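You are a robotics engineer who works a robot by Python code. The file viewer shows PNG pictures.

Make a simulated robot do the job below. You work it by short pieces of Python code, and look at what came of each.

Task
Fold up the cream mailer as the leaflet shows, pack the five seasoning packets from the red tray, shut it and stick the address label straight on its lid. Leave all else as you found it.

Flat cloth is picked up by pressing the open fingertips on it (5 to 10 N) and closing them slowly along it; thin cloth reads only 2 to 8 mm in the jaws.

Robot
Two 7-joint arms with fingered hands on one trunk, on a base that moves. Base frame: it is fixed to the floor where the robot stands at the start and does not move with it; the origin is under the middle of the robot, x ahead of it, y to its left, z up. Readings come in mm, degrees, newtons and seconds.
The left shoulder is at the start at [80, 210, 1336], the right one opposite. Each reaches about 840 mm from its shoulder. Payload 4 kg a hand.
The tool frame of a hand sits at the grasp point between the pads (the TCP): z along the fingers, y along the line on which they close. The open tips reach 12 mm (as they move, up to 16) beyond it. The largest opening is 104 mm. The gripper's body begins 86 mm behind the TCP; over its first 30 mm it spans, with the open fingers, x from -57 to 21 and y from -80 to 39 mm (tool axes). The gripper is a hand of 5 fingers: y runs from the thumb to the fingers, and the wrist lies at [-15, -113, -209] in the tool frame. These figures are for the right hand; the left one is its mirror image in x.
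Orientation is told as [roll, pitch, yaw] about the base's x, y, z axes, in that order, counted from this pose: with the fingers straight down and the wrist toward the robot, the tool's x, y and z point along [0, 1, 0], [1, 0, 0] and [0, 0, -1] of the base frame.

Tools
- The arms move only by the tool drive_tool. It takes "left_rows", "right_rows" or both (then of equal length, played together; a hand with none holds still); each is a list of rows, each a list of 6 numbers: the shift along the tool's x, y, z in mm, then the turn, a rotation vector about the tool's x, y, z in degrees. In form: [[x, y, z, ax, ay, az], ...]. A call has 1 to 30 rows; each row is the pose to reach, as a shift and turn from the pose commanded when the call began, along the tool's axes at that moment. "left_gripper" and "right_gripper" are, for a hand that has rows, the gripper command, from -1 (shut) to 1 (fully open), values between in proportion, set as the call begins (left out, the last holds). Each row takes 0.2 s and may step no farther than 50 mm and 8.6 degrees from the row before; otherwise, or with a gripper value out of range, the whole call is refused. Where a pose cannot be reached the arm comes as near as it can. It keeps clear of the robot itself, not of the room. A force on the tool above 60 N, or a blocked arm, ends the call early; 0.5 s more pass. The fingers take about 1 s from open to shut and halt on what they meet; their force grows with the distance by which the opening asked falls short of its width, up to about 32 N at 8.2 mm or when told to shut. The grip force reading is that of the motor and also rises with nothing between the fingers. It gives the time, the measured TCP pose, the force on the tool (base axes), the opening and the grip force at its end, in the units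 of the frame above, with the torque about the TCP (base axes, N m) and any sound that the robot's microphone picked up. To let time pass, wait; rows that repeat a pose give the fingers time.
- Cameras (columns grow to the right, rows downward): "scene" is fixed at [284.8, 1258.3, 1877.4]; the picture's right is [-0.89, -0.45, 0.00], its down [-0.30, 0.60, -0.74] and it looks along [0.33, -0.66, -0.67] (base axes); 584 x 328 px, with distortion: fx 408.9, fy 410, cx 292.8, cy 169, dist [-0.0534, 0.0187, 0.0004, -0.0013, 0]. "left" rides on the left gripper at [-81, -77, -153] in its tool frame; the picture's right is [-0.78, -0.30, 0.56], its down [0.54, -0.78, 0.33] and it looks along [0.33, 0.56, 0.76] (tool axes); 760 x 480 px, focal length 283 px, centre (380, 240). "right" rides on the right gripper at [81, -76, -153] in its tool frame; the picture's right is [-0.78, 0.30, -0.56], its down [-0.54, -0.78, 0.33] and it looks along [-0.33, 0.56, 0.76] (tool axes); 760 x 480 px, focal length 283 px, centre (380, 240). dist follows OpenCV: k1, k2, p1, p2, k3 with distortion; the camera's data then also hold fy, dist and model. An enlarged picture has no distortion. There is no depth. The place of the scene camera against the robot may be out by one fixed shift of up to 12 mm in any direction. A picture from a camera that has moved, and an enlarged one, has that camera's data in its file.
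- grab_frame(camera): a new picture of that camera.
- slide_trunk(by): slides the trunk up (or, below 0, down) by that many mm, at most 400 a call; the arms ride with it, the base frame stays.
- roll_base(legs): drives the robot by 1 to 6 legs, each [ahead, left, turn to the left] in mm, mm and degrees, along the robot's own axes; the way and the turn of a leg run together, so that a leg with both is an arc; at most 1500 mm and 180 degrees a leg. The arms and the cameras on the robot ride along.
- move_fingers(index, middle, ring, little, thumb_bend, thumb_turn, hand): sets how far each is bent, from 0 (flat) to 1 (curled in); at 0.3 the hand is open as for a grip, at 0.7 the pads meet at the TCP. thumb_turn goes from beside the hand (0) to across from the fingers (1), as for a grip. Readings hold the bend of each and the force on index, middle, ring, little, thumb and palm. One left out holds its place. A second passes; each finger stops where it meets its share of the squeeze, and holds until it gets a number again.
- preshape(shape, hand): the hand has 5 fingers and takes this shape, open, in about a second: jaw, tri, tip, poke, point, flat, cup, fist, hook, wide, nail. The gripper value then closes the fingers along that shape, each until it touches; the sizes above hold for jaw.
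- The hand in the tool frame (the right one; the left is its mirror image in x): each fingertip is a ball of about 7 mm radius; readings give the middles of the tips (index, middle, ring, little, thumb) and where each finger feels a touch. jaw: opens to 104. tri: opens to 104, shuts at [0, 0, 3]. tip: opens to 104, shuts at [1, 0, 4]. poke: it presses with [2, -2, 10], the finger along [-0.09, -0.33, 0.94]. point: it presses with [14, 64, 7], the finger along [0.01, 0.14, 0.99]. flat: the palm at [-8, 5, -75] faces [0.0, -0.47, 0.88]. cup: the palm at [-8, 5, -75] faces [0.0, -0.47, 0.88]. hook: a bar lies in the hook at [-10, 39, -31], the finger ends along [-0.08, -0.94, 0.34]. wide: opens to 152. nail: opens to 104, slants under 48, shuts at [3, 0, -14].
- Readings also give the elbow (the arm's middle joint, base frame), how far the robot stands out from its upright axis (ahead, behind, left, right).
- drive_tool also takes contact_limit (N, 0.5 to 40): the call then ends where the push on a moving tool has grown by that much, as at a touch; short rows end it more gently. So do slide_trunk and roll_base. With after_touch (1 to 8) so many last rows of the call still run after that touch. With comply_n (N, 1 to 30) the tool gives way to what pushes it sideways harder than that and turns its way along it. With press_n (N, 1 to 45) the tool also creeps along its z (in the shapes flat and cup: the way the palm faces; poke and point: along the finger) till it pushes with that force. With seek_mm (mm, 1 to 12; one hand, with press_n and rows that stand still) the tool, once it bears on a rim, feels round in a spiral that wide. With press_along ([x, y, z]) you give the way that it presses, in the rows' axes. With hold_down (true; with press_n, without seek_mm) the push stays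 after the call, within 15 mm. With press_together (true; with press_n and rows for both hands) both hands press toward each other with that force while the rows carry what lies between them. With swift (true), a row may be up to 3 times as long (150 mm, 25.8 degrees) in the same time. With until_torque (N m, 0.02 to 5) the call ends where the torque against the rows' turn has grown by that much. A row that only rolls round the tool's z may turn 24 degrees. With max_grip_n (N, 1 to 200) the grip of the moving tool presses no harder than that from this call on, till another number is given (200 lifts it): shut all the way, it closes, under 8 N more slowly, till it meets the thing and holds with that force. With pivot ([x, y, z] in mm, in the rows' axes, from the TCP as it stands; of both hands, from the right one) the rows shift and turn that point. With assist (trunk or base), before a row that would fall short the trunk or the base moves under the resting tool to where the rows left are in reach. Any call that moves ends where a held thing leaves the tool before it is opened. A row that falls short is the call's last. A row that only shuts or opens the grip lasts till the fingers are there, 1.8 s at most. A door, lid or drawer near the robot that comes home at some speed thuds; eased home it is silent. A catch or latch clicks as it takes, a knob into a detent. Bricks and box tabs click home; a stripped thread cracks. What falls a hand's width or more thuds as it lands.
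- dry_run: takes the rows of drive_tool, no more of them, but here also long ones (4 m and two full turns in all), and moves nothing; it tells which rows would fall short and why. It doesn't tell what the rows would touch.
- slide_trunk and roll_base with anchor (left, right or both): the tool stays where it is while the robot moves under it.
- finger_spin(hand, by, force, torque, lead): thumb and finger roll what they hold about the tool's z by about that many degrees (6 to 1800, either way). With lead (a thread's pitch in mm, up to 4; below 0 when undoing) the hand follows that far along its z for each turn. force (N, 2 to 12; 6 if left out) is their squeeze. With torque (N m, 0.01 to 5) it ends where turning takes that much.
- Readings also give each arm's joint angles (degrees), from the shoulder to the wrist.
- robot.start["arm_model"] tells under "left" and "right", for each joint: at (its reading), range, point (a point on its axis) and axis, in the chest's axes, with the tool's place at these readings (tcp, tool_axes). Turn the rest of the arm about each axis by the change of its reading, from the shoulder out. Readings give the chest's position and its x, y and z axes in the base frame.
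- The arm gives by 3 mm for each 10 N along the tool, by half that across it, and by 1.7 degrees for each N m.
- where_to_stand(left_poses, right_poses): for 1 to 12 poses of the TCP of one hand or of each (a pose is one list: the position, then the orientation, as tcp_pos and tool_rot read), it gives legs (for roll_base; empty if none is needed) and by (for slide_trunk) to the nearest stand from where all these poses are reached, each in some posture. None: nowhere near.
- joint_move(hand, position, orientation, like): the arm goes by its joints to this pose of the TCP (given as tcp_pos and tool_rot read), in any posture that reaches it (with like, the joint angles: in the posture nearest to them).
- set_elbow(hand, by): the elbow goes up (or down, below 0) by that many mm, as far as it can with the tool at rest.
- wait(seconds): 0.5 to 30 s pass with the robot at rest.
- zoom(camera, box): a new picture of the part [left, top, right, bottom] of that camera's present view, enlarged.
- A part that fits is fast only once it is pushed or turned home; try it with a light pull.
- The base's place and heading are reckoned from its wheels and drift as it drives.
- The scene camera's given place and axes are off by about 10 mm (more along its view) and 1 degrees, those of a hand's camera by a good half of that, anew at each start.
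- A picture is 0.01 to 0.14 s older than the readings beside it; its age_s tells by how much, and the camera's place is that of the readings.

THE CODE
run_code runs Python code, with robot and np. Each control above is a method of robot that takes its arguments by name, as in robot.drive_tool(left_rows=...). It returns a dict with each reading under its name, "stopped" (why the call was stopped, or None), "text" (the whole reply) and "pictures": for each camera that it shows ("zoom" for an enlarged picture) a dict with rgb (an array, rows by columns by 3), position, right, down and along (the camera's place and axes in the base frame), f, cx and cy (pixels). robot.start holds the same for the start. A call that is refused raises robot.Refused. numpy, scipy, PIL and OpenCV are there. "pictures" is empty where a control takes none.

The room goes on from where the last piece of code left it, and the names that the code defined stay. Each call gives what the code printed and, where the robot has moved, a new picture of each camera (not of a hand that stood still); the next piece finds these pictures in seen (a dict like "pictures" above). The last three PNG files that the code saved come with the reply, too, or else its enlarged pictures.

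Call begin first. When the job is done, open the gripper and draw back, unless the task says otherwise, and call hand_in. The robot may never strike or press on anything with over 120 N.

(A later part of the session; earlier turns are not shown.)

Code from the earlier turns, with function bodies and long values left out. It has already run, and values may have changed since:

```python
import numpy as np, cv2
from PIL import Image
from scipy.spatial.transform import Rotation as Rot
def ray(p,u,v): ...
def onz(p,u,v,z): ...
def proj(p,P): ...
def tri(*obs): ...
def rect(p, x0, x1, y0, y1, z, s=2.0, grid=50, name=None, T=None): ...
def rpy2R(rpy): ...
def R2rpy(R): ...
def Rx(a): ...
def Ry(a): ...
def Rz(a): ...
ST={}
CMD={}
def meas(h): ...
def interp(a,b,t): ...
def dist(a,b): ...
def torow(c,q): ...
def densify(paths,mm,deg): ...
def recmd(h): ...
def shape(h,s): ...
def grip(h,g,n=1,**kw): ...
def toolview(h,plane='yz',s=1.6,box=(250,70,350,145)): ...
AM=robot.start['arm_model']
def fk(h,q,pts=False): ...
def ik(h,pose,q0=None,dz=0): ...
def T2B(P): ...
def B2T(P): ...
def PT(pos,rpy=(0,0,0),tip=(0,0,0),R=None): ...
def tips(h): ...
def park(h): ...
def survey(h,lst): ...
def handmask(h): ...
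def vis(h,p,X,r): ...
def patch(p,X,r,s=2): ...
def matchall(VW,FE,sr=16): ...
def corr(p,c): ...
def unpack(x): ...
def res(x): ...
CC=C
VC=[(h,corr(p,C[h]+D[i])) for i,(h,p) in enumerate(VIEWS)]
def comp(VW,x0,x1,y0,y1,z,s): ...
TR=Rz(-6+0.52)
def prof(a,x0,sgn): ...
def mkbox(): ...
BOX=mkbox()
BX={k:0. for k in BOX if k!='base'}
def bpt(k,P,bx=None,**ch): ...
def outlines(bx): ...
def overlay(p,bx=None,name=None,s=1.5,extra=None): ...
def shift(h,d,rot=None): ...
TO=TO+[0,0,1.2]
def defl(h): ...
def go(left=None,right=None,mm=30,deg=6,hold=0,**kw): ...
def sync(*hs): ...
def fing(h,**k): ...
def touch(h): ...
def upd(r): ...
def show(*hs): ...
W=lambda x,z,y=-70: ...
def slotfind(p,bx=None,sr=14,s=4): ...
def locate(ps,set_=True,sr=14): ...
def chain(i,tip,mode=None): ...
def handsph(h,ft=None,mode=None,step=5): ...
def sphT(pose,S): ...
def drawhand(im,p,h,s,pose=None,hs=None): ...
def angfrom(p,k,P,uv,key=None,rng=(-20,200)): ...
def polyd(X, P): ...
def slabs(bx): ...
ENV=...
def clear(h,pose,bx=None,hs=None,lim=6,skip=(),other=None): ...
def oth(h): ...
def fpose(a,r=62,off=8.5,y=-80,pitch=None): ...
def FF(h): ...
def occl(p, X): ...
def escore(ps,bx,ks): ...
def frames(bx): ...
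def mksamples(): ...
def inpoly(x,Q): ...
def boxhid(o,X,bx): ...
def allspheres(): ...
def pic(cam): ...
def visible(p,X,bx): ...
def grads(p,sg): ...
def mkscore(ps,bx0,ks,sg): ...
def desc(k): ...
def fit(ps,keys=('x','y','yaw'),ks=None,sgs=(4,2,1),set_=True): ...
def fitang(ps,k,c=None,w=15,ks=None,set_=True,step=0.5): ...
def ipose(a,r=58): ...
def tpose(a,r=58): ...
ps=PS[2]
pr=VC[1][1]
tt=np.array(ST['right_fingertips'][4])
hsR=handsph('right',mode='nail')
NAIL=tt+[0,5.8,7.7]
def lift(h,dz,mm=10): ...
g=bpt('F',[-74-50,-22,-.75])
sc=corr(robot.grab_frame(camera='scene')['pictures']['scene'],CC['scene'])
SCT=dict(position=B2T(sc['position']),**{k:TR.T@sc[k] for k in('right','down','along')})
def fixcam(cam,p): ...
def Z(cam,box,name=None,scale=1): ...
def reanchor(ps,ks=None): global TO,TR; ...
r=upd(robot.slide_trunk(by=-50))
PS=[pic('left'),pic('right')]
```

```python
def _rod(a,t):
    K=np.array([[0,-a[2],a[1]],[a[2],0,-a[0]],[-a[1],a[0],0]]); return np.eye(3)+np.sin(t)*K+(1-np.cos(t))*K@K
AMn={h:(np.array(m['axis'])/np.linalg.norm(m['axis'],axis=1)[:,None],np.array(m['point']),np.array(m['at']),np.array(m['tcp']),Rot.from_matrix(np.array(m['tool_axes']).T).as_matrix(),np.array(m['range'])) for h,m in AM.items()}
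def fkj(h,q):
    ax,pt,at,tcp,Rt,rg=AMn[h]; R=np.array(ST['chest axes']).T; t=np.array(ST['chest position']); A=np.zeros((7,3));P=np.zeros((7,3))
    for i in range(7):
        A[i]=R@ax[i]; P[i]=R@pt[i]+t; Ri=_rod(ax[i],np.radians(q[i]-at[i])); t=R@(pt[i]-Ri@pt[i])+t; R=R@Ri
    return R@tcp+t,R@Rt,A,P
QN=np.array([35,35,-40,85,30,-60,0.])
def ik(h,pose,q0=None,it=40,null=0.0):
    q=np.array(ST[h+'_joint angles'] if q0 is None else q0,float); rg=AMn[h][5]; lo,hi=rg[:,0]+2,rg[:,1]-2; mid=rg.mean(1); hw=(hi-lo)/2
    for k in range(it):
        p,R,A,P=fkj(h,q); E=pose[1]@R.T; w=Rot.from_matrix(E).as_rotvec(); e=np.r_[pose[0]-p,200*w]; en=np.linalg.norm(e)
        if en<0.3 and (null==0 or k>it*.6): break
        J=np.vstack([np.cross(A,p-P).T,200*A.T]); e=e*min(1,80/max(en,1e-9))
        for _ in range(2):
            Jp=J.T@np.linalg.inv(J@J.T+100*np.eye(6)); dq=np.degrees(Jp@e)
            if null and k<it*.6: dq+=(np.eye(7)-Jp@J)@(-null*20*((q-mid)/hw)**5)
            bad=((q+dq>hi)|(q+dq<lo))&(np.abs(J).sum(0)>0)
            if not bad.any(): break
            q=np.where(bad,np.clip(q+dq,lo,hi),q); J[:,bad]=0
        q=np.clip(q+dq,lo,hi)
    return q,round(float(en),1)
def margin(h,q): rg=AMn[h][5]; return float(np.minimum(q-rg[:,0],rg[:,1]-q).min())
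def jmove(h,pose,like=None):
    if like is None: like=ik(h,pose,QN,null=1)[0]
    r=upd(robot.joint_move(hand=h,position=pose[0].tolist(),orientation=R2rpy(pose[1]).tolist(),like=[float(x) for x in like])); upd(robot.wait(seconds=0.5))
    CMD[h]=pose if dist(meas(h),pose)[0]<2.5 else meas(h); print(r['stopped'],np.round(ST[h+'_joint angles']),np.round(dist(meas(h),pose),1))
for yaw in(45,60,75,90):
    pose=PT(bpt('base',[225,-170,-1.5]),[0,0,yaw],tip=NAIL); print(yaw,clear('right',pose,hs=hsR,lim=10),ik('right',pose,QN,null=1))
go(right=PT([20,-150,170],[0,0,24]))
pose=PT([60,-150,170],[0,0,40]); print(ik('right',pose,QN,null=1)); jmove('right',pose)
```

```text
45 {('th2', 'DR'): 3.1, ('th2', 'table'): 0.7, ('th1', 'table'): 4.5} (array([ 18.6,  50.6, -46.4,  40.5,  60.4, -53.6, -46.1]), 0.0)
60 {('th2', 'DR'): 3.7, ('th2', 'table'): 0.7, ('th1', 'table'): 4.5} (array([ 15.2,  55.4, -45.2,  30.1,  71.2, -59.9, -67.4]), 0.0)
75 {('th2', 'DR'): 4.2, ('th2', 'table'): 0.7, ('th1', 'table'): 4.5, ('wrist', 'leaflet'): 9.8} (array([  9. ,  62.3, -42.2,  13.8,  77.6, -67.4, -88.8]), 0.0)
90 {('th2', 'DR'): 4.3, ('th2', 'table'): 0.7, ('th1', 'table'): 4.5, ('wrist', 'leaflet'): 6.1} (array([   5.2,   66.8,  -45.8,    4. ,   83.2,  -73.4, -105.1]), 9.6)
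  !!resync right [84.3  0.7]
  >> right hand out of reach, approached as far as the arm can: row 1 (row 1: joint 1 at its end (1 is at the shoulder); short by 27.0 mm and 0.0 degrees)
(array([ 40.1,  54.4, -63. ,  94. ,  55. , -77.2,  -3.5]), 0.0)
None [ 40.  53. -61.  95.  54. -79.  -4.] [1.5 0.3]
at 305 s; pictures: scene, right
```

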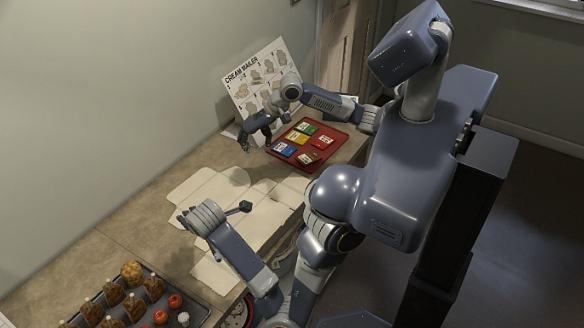

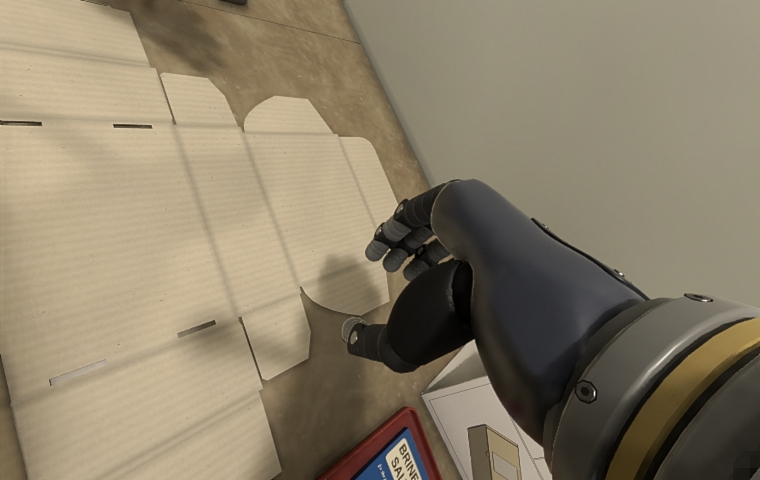

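```python
def BP(pos,rpy=(0,0,0),tip=(0,0,0),R=None):
    # pose given in the box frame (z from the table)
    Rb=Rz(BX['yaw']); return PT(Rb@np.array(pos,float)+[BX['x'],BX['y'],0],R=Rb@(rpy2R(rpy) if R is None else R),tip=tip)
def T2X(P): return (np.array(P,float)-[BX['x'],BX['y'],0])@Rz(BX['yaw'])
def bshift(h,d):
    p,R=CMD[h]; return (p+TR@Rz(BX['yaw'])@np.array(d,float),R)
def press(h,N,maxd=25):
    r=go(**{h:shift(h,[0,0,-maxd])},mm=2.5,contact_limit=min(N,5))
    for i in range(5):
        go(**{h:CMD[h]},hold=2); f=FF(h)[2]
        if abs(f-N)<max(1,0.15*N): break
        go(**{h:shift(h,[0,0,-float(np.clip((N-f)*0.55,-4,4))])},mm=2)
    print('press',h,FF(h),ST[h+'_finger forces'])
ft=np.array(ST['left_fingertips']); print(ft); mid=(ft[1]+ft[4])/2
Rl=Ry(-6)@rpy2R([0,0,-82])@Rx(1.0)
hl=BP([-18,0,8.5],R=Rl,tip=mid); hsL=handsph('left')
print(clear('left',hl,dict(BX,B=110),hsL,lim=12),ik('left',hl,null=1), T2X(B2T(hl[0]+ft@hl[1].T)))
go(left=[BP([-18,20,110],R=Rl,tip=mid),BP([-18,0,24],R=Rl,tip=mid)],mm=20,hold=1)
press('left',14); show('left')
shape('right','nail'); grip('right',-0.2,1,hold=6); fing('right',index=1.0); upd(robot.wait(seconds=0.5)); print(ST['right_fingertips'])
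tt=np.array(ST['right_fingertips'][4]); hsR=handsph('right',mode='nail'); NAIL=tt+[0,5.8,7.7]
e0=np.array([198,-160,0.]); nin=np.array([0.514,0.857,0])
go(right=[BP(e0-7*nin+[0,0,70],[0,0,59],NAIL),BP(e0-7*nin+[0,0,10],[0,0,59],NAIL)],mm=20,hold=1)
press('right',2.5,16); show('right')
p=pic('right'); overlay(p,None,'a.png'); Z('right',[290,270,440,400],'b.png');
```

```text
[[-11.7  97.1 -25.5]
 [ 10.3 105.1 -19.6]
 [ 32.8  98.5 -23.7]
 [ 55.2  76.  -37. ]
 [  0.  -83.8 -14.9]]
{('md2', 'base'): 2.6, ('th2', 'base'): -2.6, ('rg2', 'base'): 9.0, ('ix2', 'base'): 6.2, ('wrist', 'lid'): 1.3, ('flange', 'lid'): 11.5, ('wrist', 'tuck'): 1.7, ('wrist', 'DL'): 1.3, ('md2', 'table'): 4.1, ('th2', 'table'): -1.1, ('rg2', 'table'): 10.5, ('ix2', 'table'): 7.7} (array([ 48.1,  13.6, -71.1,  95.4,  42.1, -76.2, -62.4]), 0.0) [[-23.3 -88.1  14.7]
 [  0.1 -92.8  11.1]
 [ 20.9 -83.2  17.5]
 [ 38.4 -58.1  33.1]
 [-36.1  92.8   5.9]]
  >> stopped in row 8 (left hand): the force on the tool changed by as much as was asked; the commanded pose now lies on the row's line, as far along as the tool got
  >> stopped in row 3 (left hand): the held thing left the tool; the commanded pose is now the measured one
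  !off left [4.5 0.5]
  !off left [6.2 0.3]
  !off left [5.6 0.7]
  !off left [6.9 0.4]
  !off left [6.9 0.4]
press left [-0.7 -0.7 14.7] [3.6, 0.5, 0.1, 0.0, 10.5, 0.1]
left tcp [-78.3   0.8 -12.7] rpy [  6.3   2.  -84.3] F [-0.7 -0.7 14.7] ff [3.6, 0.5, 0.1, 0.0, 10.5, 0.1] w 166.3 
    tips [[-83.2, -97.3, 6.3], [-60.0, -108.6, 8.1], [-38.5, -95.1, 11.0], [-20.0, -71.2, 27.5], [-87.4, 83.5, 5.6]] q [ 46.  14. -70.  95.  40. -76. -60.]
    touch 0 T [-82.1 -97.1   1.1] rel tip(tool) [0.6 0.1 5.3]
    touch 1 T [ -59.3 -108.9    1.6] rel tip(tool) [0.  0.6 6.5]
    touch 4 T [-88.2  83.7   1.7] rel tip(tool) [-1.2 -0.1  3.8]
[[6.1, 14.1, -17.3], [-8.2, -4.4, -46.3], [-24.5, -7.1, -56.0], [-36.5, -7.9, -61.7], [0.5, -28.4, -13.4]]
  >> stopped in row 7 (right hand): the force on the tool changed by as much as was asked; the commanded pose now lies on the row's line, as far along as the tool got
  >> stopped in row 2 (left hand): the held thing left the tool; the commanded pose is now the measured one
press right [ 0.2 -0.4  2.7] [0.1, 0.1, 0.1, 0.1, 2.5, 0.0]
right tcp [ 141.3 -167.9   -8.1] rpy [-0.1 -0.1 56.2] F [ 0.2 -0.4  2.7] ff [0.1, 0.1, 0.1, 0.1, 2.5, 0.0] w 32.9 
    tips [[134.2, -170.1, 49.0], [145.6, -176.2, 38.2], [157.6, -187.5, 47.9], [167.1, -194.8, 53.6], [124.8, -191.8, 6.5]] q [ 25.  50. -58.  48.  70. -57. -53.]
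    touch 4 T [ 125.5 -190.4   -0.9] rel tip(tool) [0.2 1.5 7.5]
at 332 s; pictures: scene, right, left, a.png, b.png
```

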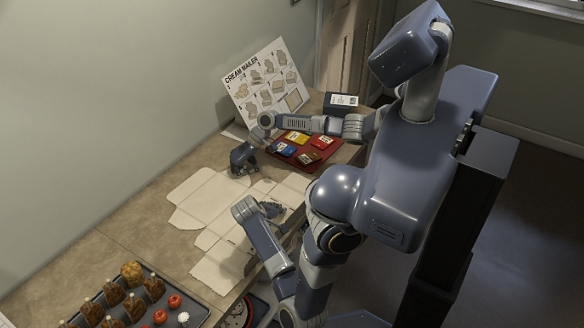

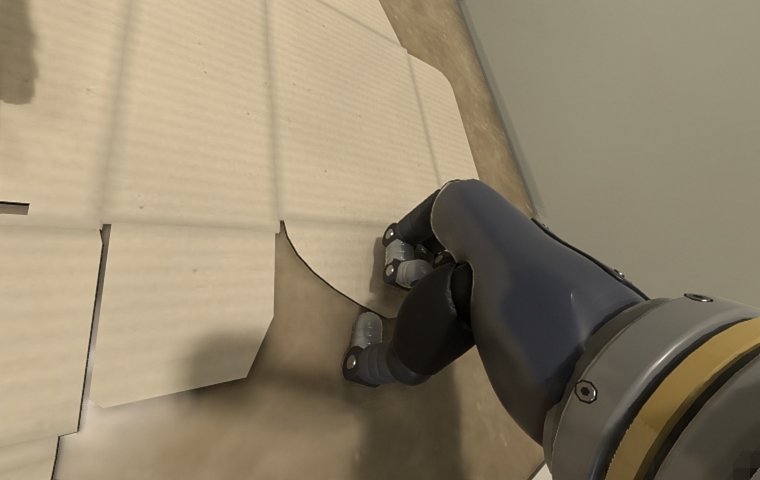

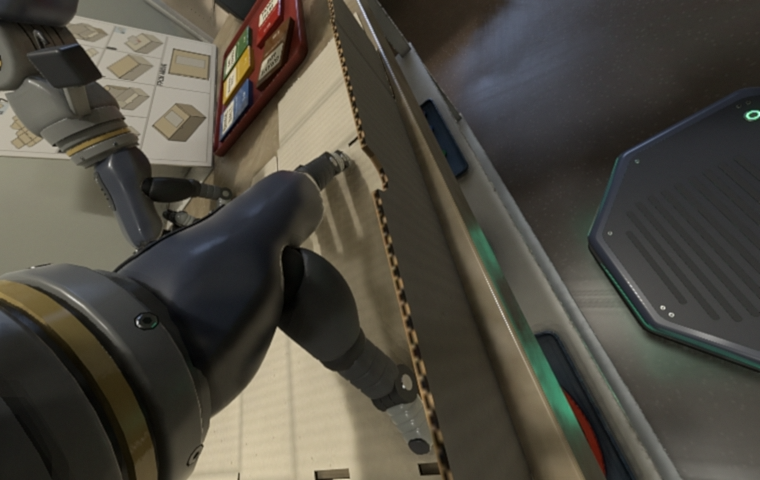

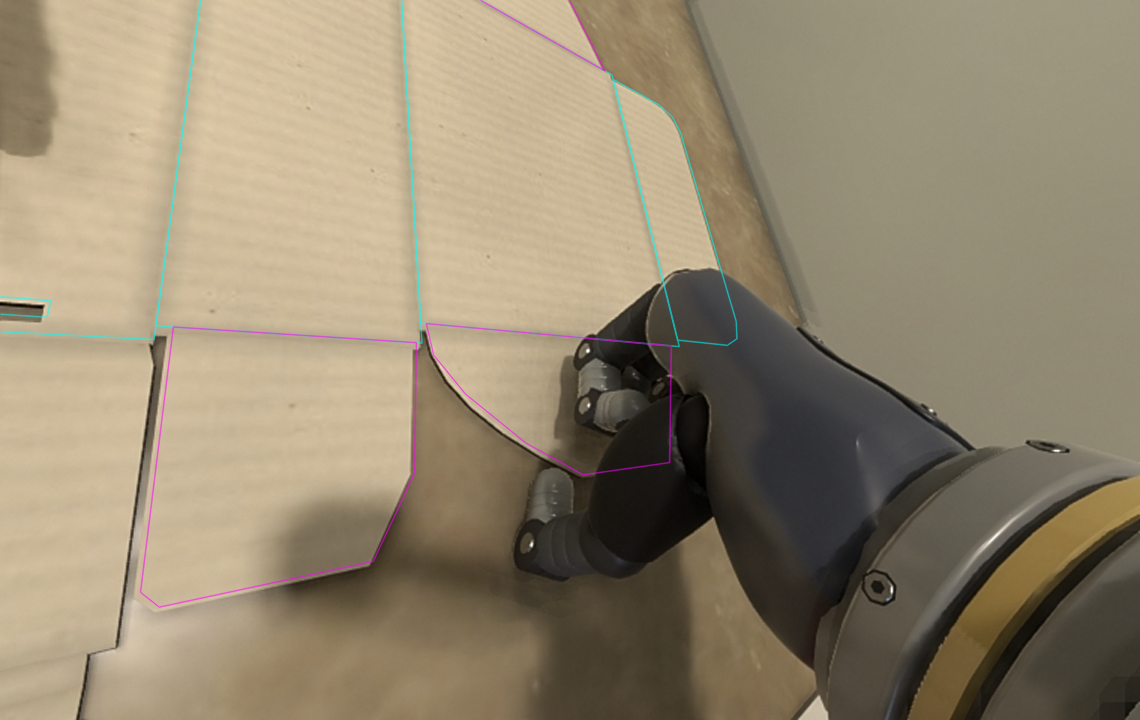

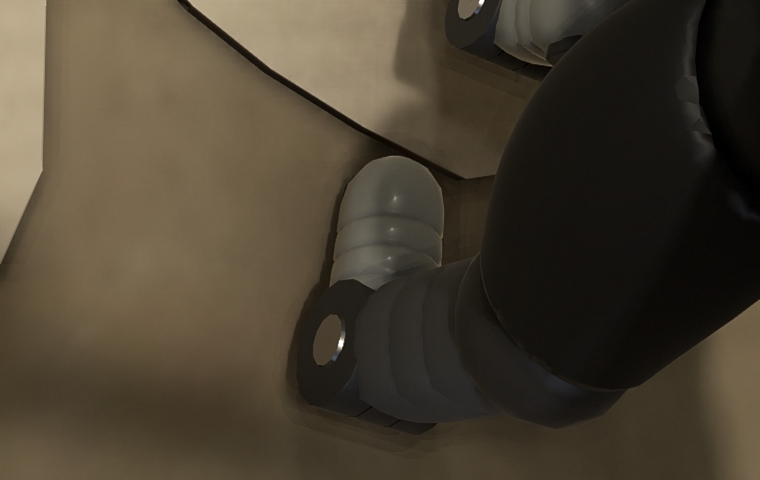

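```python
_go2=go
def go(left=None,right=None,**kw):
    r=_go2(left=left,right=right,**kw)
    if r['stopped'] and 'held thing left' in r['text']:
        for h in('left','right'):
            if f'({h} hand): the held thing left' in r['text']: CMD[h]=meas(h)
    return r
upd(robot.wait(seconds=0.5)); show('left'); print(B2T(CMD['left'][0]))
def rel(h,i=4):
    t=ST.get(h+'_touch'); return None if t is None or t[i] is None else (np.array(t[i])-ST[h+'_fingertips'][i]).round(1)
for i in range(5):
    go(right=bshift('right',nin*2),mm=2,hold=2); print(i,FF('right'),ST['right_finger forces'],rel('right'),T2X(tips('right')[4]),FF('left'))
Z('right',[290,270,440,400],'b.png');
```

```text
left tcp [-77.    1.1  -9.9] rpy [  6.3   2.  -84.2] F [-0.4 -0.8  4.4] ff [0.1, 2.8, 0.0, 0.1, 1.2, 0.0] w 165.7 
    tips [[-81.1, -96.0, 10.6], [-57.7, -105.2, 7.5], [-37.1, -94.7, 13.8], [-18.6, -70.8, 30.3], [-87.0, 83.7, 7.9]] q [ 46.  14. -70.  96.  40. -76. -60.]
    touch 1 T [ -58.  -103.9    2.2] rel tip(tool) [-0.8 -1.2  5.3]
    touch 4 T [-86.3  84.2   2.1] rel tip(tool) [ 0.1 -0.3  5.9]
[-77.1  -0.2 -19.4]
0 [-1.5 -1.2  4.9] [0.0, 0.1, 0.0, 0.0, 4.3, 0.0] [-2.2  2.6  8.9] [ 191.4 -170.9    5.5] [ 0.2 -0.5  3.5]
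1 [-0.9 -1.6  4.3] [0.0, 0.0, 0.0, 0.1, 4.4, 0.0] [-1.4  1.6  8.2] [ 193.  -168.6    6.9] [-0.1 -0.7  3.5]
2 [-0.  -1.   2.3] [0.0, 0.0, 0.1, 0.0, 2.9, 0.0] [0.6 2.4 7.2] [ 193.3 -166.6    6.4] [-0.1 -0.9  3.9]
3 [-0.6 -1.7  2.3] [0.1, 0.0, 0.1, 0.1, 2.8, 0.0] [-0.3  3.5  6.4] [ 195.5 -163.8    6.2] [-0.2 -0.1  4. ]
4 [-1.6 -2.2  4.3] [0.0, 0.0, 0.0, 0.0, 5.2, 0.0] [-0.2  3.   7.2] [ 196.6 -162.7    7.3] [0.1 0.3 3.7]
at 336 s; pictures: scene, right, b.png
```

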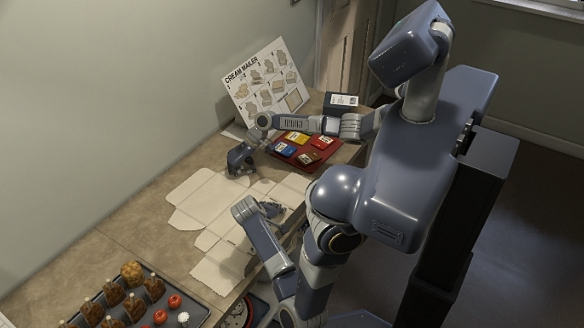

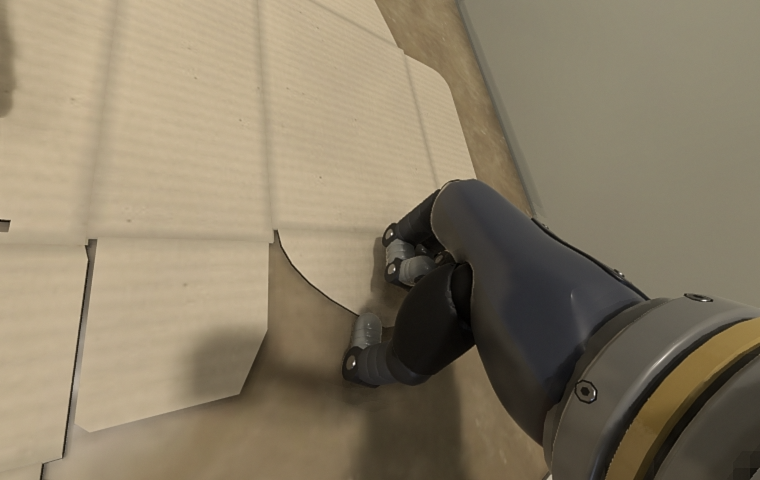

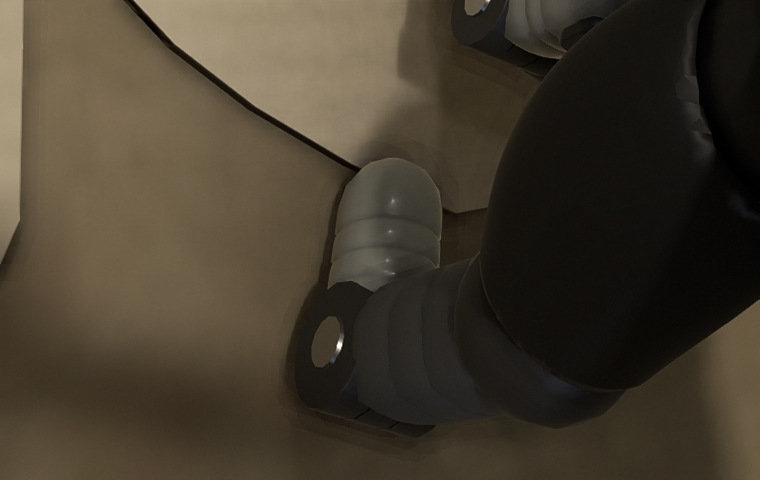

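```python
CMD['left']=meas('left'); lift('left',22); shape('left','wide'); upd(robot.wait(seconds=1)); CMD['left']=meas('left')
ft=np.array(ST['left_fingertips']); print(ft); mid=(ft[0]+ft[4])/2
PS=[pic('left'),pic('right'),pic('scene')]; fit(PS,('x','y','yaw'))
Rl=Ry(-6)@rpy2R([0,0,-82])
hl=BP([-24,0,9],R=Rl,tip=mid); hsL=handsph('left')
print(clear('left',hl,dict(BX,B=110),hsL,lim=8))
go(left=BP([-24,0,13],R=Rl,tip=mid),mm=5)
def hold(h,N,n=8):
    r=go(**{h:[CMD[h]]*n},press_n=N,hold_down=True); print('hold',h,FF(h),ST[h+'_finger forces']); return r
hold('left',15,12); show()
```

```text
>> stopped in row 3 (left hand): the held thing left the tool; the commanded pose is now the measured one
[[ -5.4  82.4 -15.2]
 [ 11.2  82.7 -12.8]
 [ 28.3  84.2 -17.1]
 [ 45.7  78.2 -38. ]
 [  0.  -83.7 -15. ]]
fit {'x': -57.8, 'y': -6.4, 'yaw': -1.8} score 0.55 n 992
{('md2', 'base'): 0.9, ('th2', 'base'): -0.5, ('rg2', 'base'): 6.9, ('ix2', 'base'): 1.5, ('wrist', 'lid'): -2.9, ('flange', 'lid'): 7.9, ('wrist', 'tuck'): -3.8, ('wrist', 'DL'): -1.5, ('md2', 'table'): 2.4, ('th2', 'table'): 1.0, ('ix2', 'table'): 3.0}
hold left [-1.9  0.8 12.9] [1.0, 5.1, 0.1, 0.0, 8.0, 0.0]
left tcp [-76.6  -8.7  -6.5] rpy [  6.3  -0.9 -83.7] F [-1.9  0.8 12.9] ff [1.0, 5.1, 0.1, 0.0, 8.0, 0.0] w 151.9 
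    tips [[-75.2, -92.7, 8.0], [-58.7, -90.8, 10.3], [-41.3, -89.1, 14.9], [-27.0, -81.2, 37.5], [-86.6, 74.4, 8.0]] q [ 45.  13. -69.  95.  42. -75. -62.]
    touch 0 T [-75.5 -90.9   1.7] rel tip(tool) [-0.8 -1.9  6.3]
    touch 1 T [-60.4 -94.6   2.8] rel tip(tool) [-2.9  3.4  7.3]
    touch 4 T [-88.   74.7   2.2] rel tip(tool) [-2.  -0.6  5.6]
right tcp [ 147.5 -157.7   -7.7] rpy [-0.1 -0.1 56.2] F [-0.3 -0.1  0.7] ff [0.0, 0.0, 0.0, 0.0, 0.5, 0.0] w 34.6 
    tips [[140.6, -159.2, 50.1], [151.8, -166.0, 38.6], [163.8, -177.3, 48.3], [173.3, -184.6, 54.0], [130.1, -180.5, 7.0]] q [ 23.  51. -57.  46.  70. -56. -53.]
    touch 4 T [ 130.5 -178.6   -1.4] rel tip(tool) [0.8 1.8 8.4]
at 344 s; pictures: scene, left, 345_zoom.png
```

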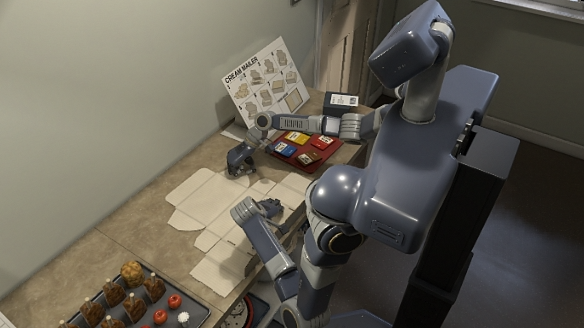

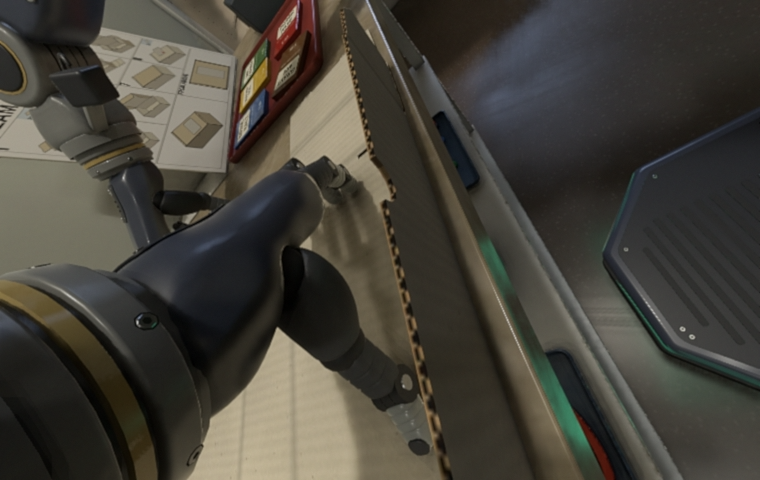

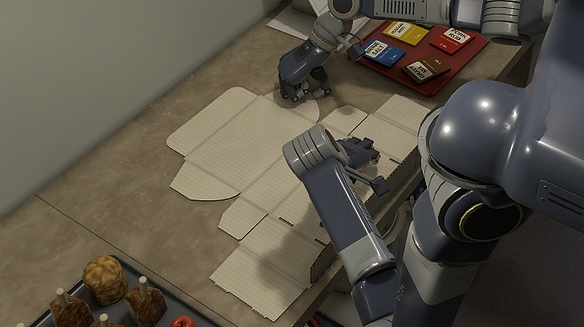

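```python
go(right=[CMD['right']]*4,press_n=3)
for i in range(5):
    go(right=bshift('right',nin*1.5),mm=2,hold=2,press_n=3); print(i,FF('right'),ST['right_finger forces'],rel('right'),T2X(tips('right')[4]),FF('left'))
    if np.linalg.norm(FF('right')[:2])>5: break
Z('right',[290,270,440,400],'b.png'); c=proj(pic('left'),T2B(tips('right')[4]))[0]; Z('left',[c[0]-60,c[1]-40,c[0]+60,c[1]+40],'a.png');
```

```text
0 [-1.  -1.6  3.6] [0.0, 0.1, 0.1, 0.0, 4.0, 0.0] [-1.2  2.5  8.1] [ 194.7 -168.3    7.4] [-1.6  0.5 15.4]
1 [-1.5 -2.1  2.8] [0.0, 0.1, 0.0, 0.0, 4.3, 0.0] [-2.1  4.3  5.9] [ 192.5 -165.9    6.2] [-1.5 -0.1 13.6]
2 [-2.1 -2.8  3.1] [0.0, 0.1, 0.1, 0.0, 5.6, 0.1] [-1.6  5.5  6.7] [ 194.5 -165.5    7.4] [-1.1  1.3 16.6]
3 [-1.9 -3.3  2.7] [0.0, 0.1, 0.0, 0.0, 4.8, 0.1] [-1.3  5.   5.1] [ 195.2 -164.6    5.1] [-1.1  1.1 15.9]
4 [-2.5 -3.5  3.6] [0.1, 0.0, 0.0, 0.0, 5.6, 0.0] [-2.5  5.5  4.8] [ 195.7 -163.2    5.8] [-0.4  0.3 15.4]
at 350 s; pictures: scene, right, b.png, a.png
```

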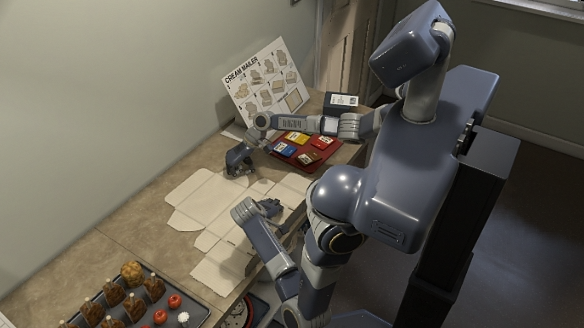

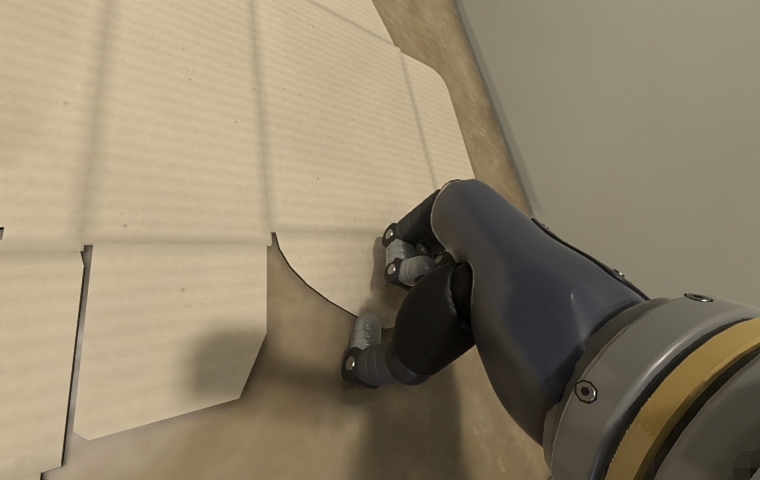

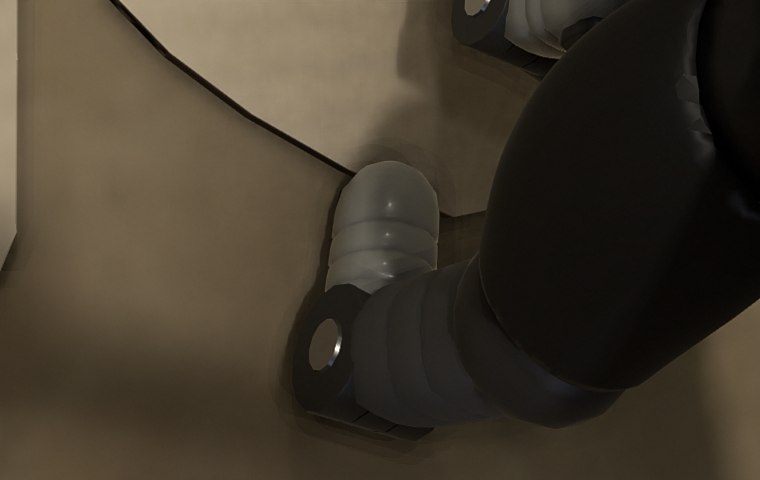

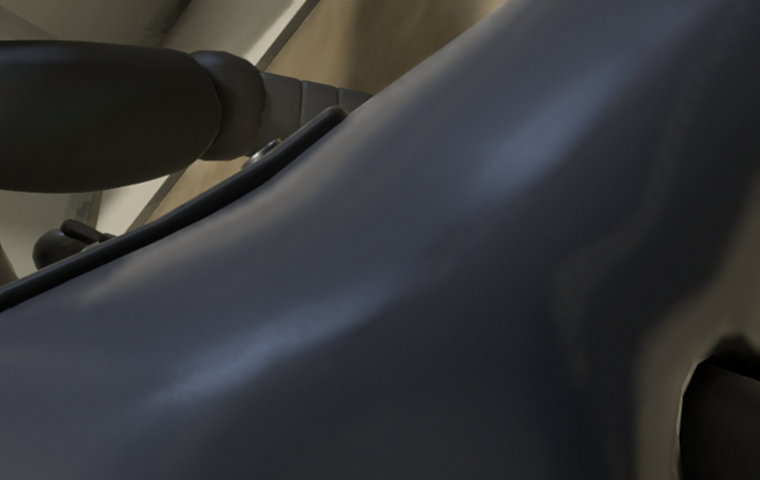

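```python
for i in range(4):
    go(right=bshift('right',nin*0.5+[0,0,3]),mm=1.5,hold=2); print(i,FF('right'),ST['right_finger forces'],rel('right'),T2X(tips('right')[4]),FF('left'))
Z('right',[290,270,440,400],'b.png');
```

```text
0 [-1.2 -2.6 -0.3] [0.0, 0.1, 0.0, 0.0, 2.7, 0.0] [-2.2  6.3  6.6] [ 195.5 -164.8    7.6] [-0.8  0.5 15.9]
1 [-1.1 -2.8 -0.7] [0.1, 0.0, 0.1, 0.1, 2.9, 0.1] [-2.6  7.   7.2] [ 196.3 -166.1   10.1] [-0.2  0.7 15.3]
2 [-1.1 -2.6 -0.3] [0.0, 0.0, 0.0, 0.1, 2.6, 0.1] [-2.4  6.2  8.8] [ 197.7 -164.7   12.2] [-0.   0.1 15.1]
3 [-1.1 -2.8 -0.6] [0.0, 0.1, 0.0, 0.0, 3.0, 0.0] [-3.5  5.1  7.8] [ 197.  -163.7   16.1] [ 0.5  0.7 15.9]
at 355 s; pictures: scene, right, b.png
```

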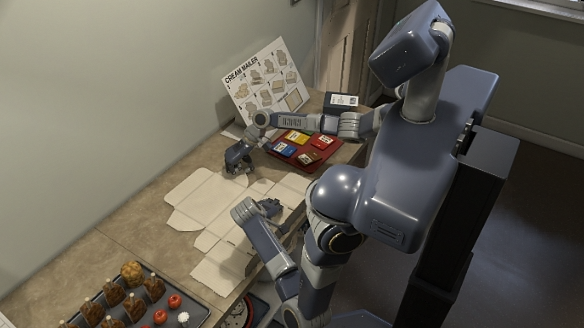

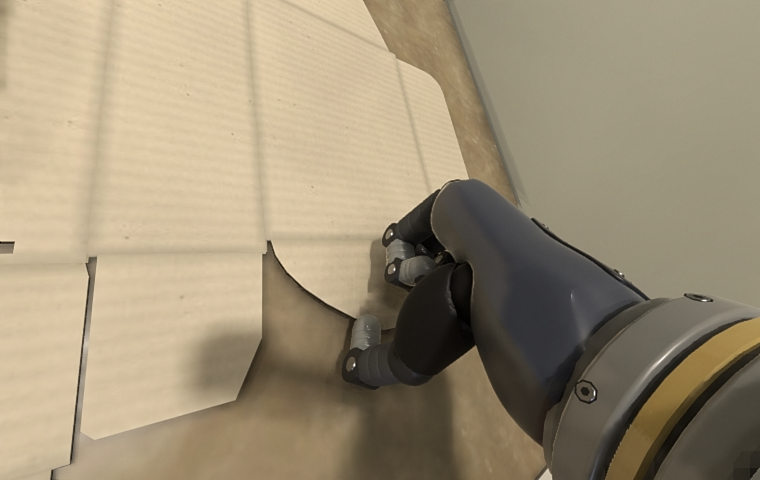

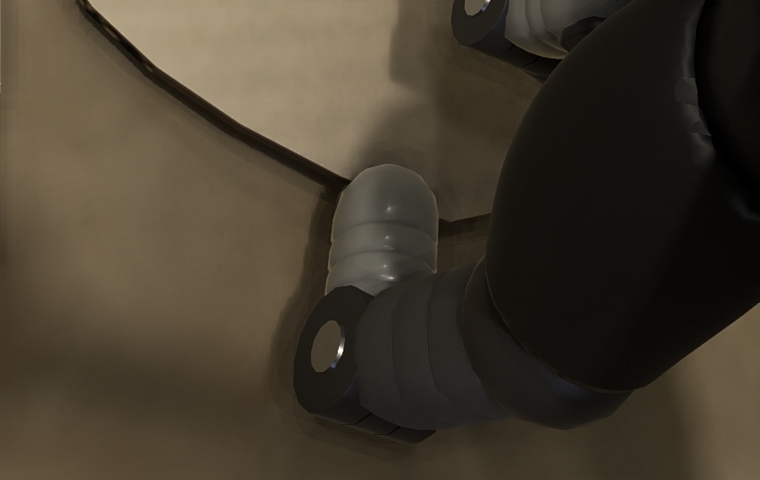

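```python
def nail_lift(h,nin,ztop,fn=2.0,dz=4,extra=lambda z:np.zeros(3)):
    Rb=Rz(BX['yaw'])
    while True:
        t=T2X(tips(h)[4]); z=t[2]
        if z>=ztop: break
        f=-(FF(h)@Rb)@nin
        d=np.clip((fn-f)*0.8,-1,2)
        go(**{h:bshift(h,nin*d+[0,0,dz]+extra(z)*dz)},mm=2.5,hold=2)
        print(FF(h),ST[h+'_finger forces'][4],rel(h),T2X(tips(h)[4]))
        if ST[h+'_finger forces'][4]<0.4: print('lost'); break
nail_lift('right',nin,40,extra=lambda z:np.array([-(z-7)/200,(z-7)/200,0]))
PS=[pic('right'),pic('scene')]; BX.update(B=8,lid=5,DR=8); fit(PS,('x','y','yaw','B','lid','DR'),sgs=(6,3,1.5)); overlay(PS[0],None,'a.png');overlay(PS[1],None,'b.png',2);
```

```text
[-1.4 -2.5 -0.4] 2.7 [-1.8  5.8  8. ] [ 197.1 -163.4   20.7]
[-0.2  0.1  0.1] 0.0 None [ 197.5 -162.4   24.5]
lost
fit {'x': -56.5, 'y': -9.0, 'yaw': -1.0, 'B': -1.9, 'lid': 16.5, 'DR': -13.9} score 0.52 n 767
at 357 s; pictures: scene, right, a.png, b.png
```

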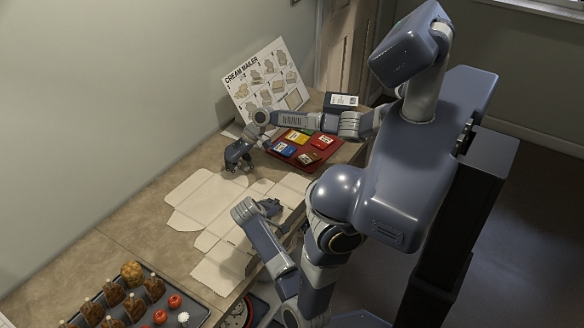

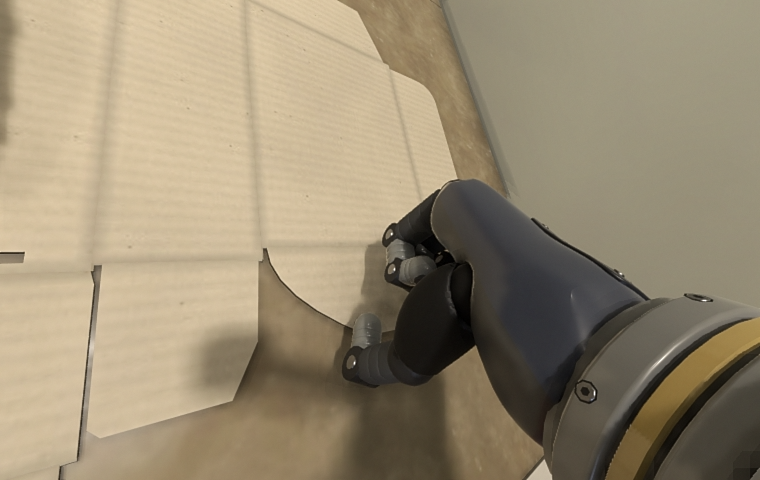

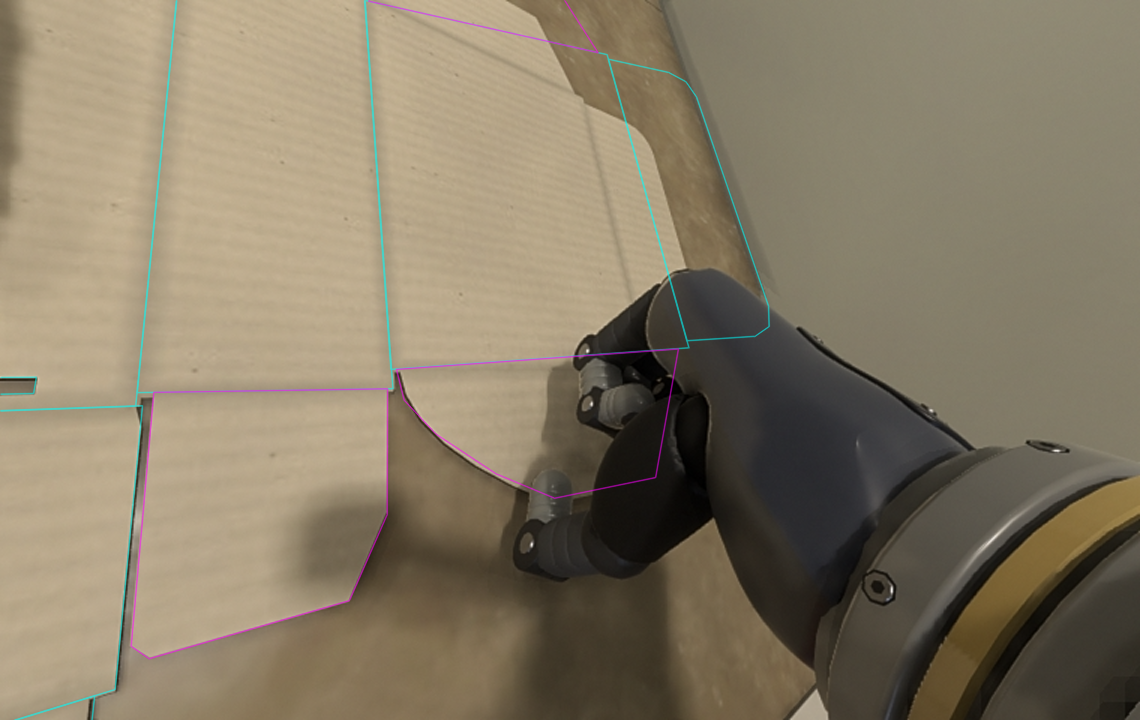

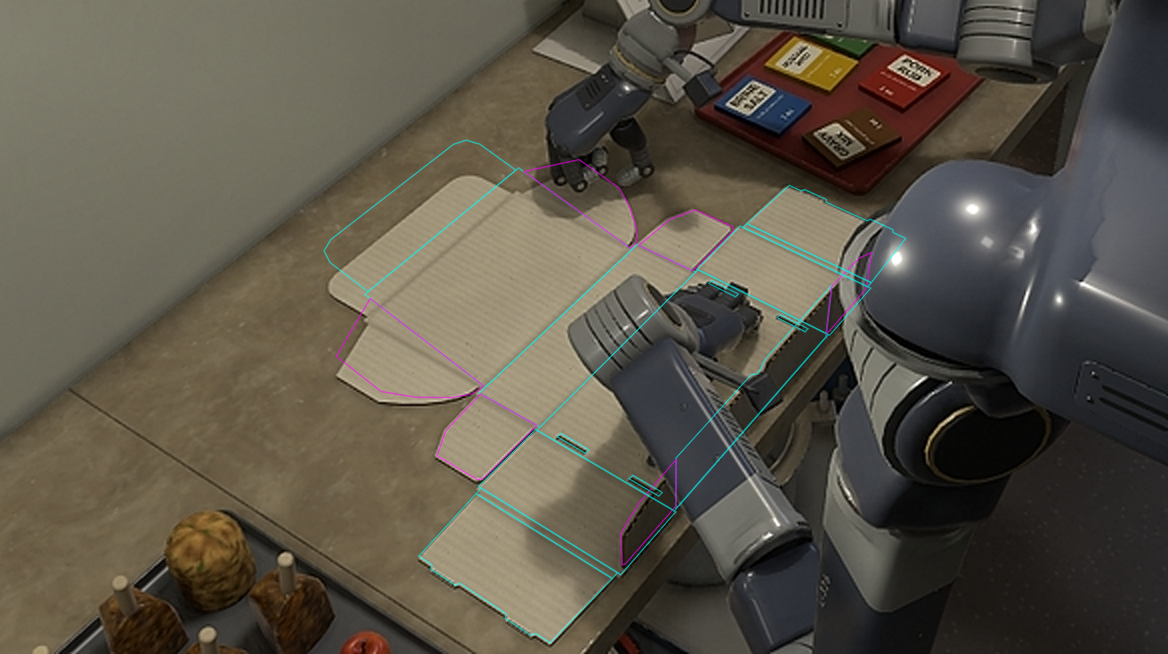

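```python
BX.update(B=0,lid=0,DR=0,x=-57.8,y=-6.4,yaw=-1.5)
go(right=BP(e0-9*nin+[0,0,12],[0,0,59],NAIL),mm=5,hold=2)
PS=[pic('right'),pic('scene'),pic('left')]; fit(PS,('x','y','yaw'),ks=[k for k in BOX if k!='DR']); fitang(PS[:1],'DR',2,w=8,step=.25)
Z('right',[250,230,430,380],'a.png')
go(right=BP(e0-7*nin+[0,0,2],[0,0,59],NAIL),mm=4); go(right=[CMD['right']]*4,press_n=3)
for i in range(7):
    go(right=bshift('right',nin*1.5),mm=2,hold=2,press_n=3); print(i,FF('right'),ST['right_finger forces'][4],rel('right'),T2X(tips('right')[4]))
    if np.linalg.norm(FF('right')[:2])>3.6: break
Z('right',[290,270,440,400],'b.png');
```

```text
fit {'x': -57.7, 'y': -8.9, 'yaw': -1.0} score 0.58 n 901
fit DR -3.5 score 0.73 med 0.40 n 18
0 [-0.8 -0.7  3. ] 3.1 [-2.3  4.4  7.6] [ 190.2 -167.5    6.5]
1 [-0.8 -1.1  3.1] 3.0 [-1.5  5.8  7.4] [ 191.6 -166.1    5.4]
2 [-0.4 -0.6  3.2] 2.9 [-2.2  5.4  7.1] [ 192.2 -165.5    5.7]
3 [-1.2 -1.2  3.1] 3.8 [-2.6  4.   6.9] [ 193.1 -163.7    6.4]
4 [-2.4 -2.5  3.3] 5.5 [-3.1  4.   7.7] [ 193.4 -163.2    6.6]
5 [-2.7 -3.2  2.8] 6.5 [-1.9  6.6  6.8] [ 194.2 -164.8    6.1]
at 365 s; pictures: scene, right, a.png, b.png
```

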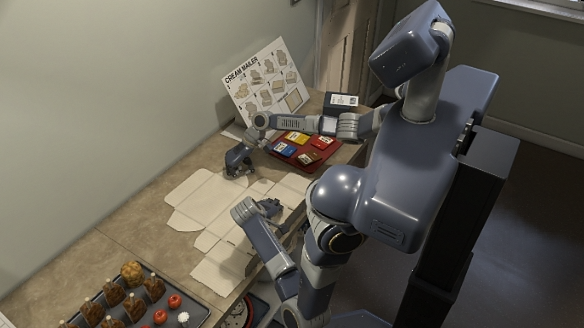

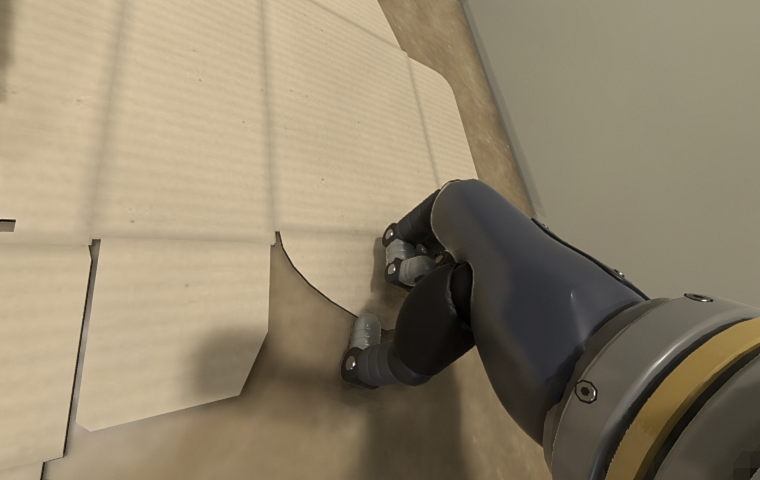

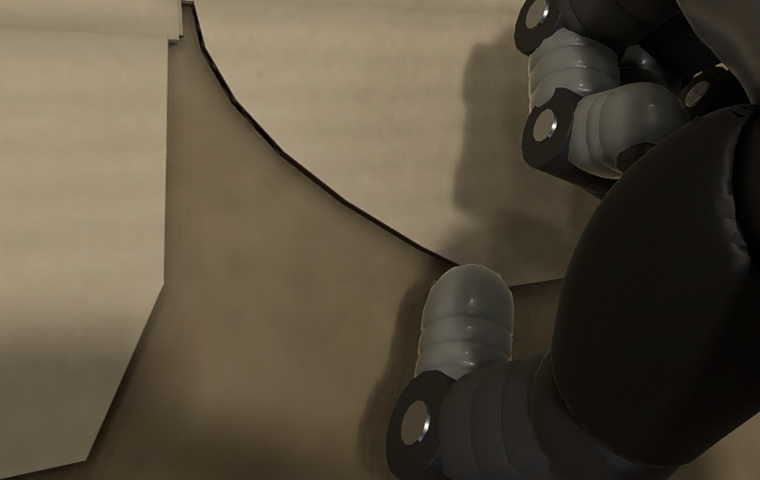

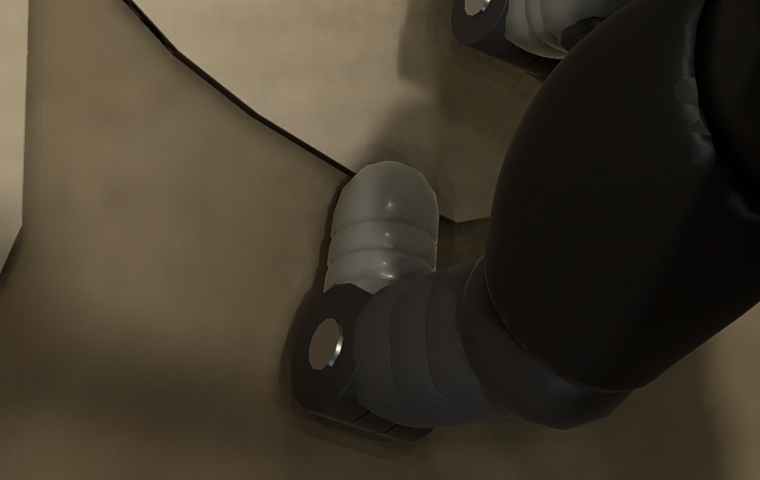

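```python
go(right=bshift('right',nin*1.0),mm=2,hold=2,press_n=3); print(FF('right'))
nail_lift('right',nin,17.5,fn=3.6,dz=3,extra=lambda z:np.array([0,(z-7)/100,0]))
for i in range(3):
    upd(robot.wait(seconds=10)); print(FF('right'),ST['right_finger forces'][4],FF('left'))
    f=-(FF('right'))@nin
    if ST['right_finger forces'][4]<0.4: break
    if f<3: go(right=bshift('right',nin*0.7),hold=1)
Z('right',[200,200,440,400],'b.png');
```

```text
[-2.4 -3.4  2.9]
[-0.6 -2.2 -0.1] 2.6 [-2.4  6.   7.2] [ 195.8 -161.7    5.6]
[-1.7 -2.8  0.1] 3.2 [-2.9  5.7  7.8] [ 195.7 -162.3   10.1]
[-0.9 -2.5 -0.9] 3.2 [-3.5  6.   8.8] [ 195.9 -162.    13.6]
[-1.8 -2.5 -0.7] 2.4 [-3.5  5.4  7.9] [ 194.9 -160.6   17.3]
[-2.1 -1.7 -0.3] 2.0 [-4.   4.5  8.5] [ 195.3 -161.    16.4]
[0.3 0.1 0.5] 0.0 None [ 198.  -157.8   20.2]
lost
[-0.  0. -0.] 0.0 [ 0.9  0.7 14.9]
at 382 s; pictures: scene, right, b.png
```

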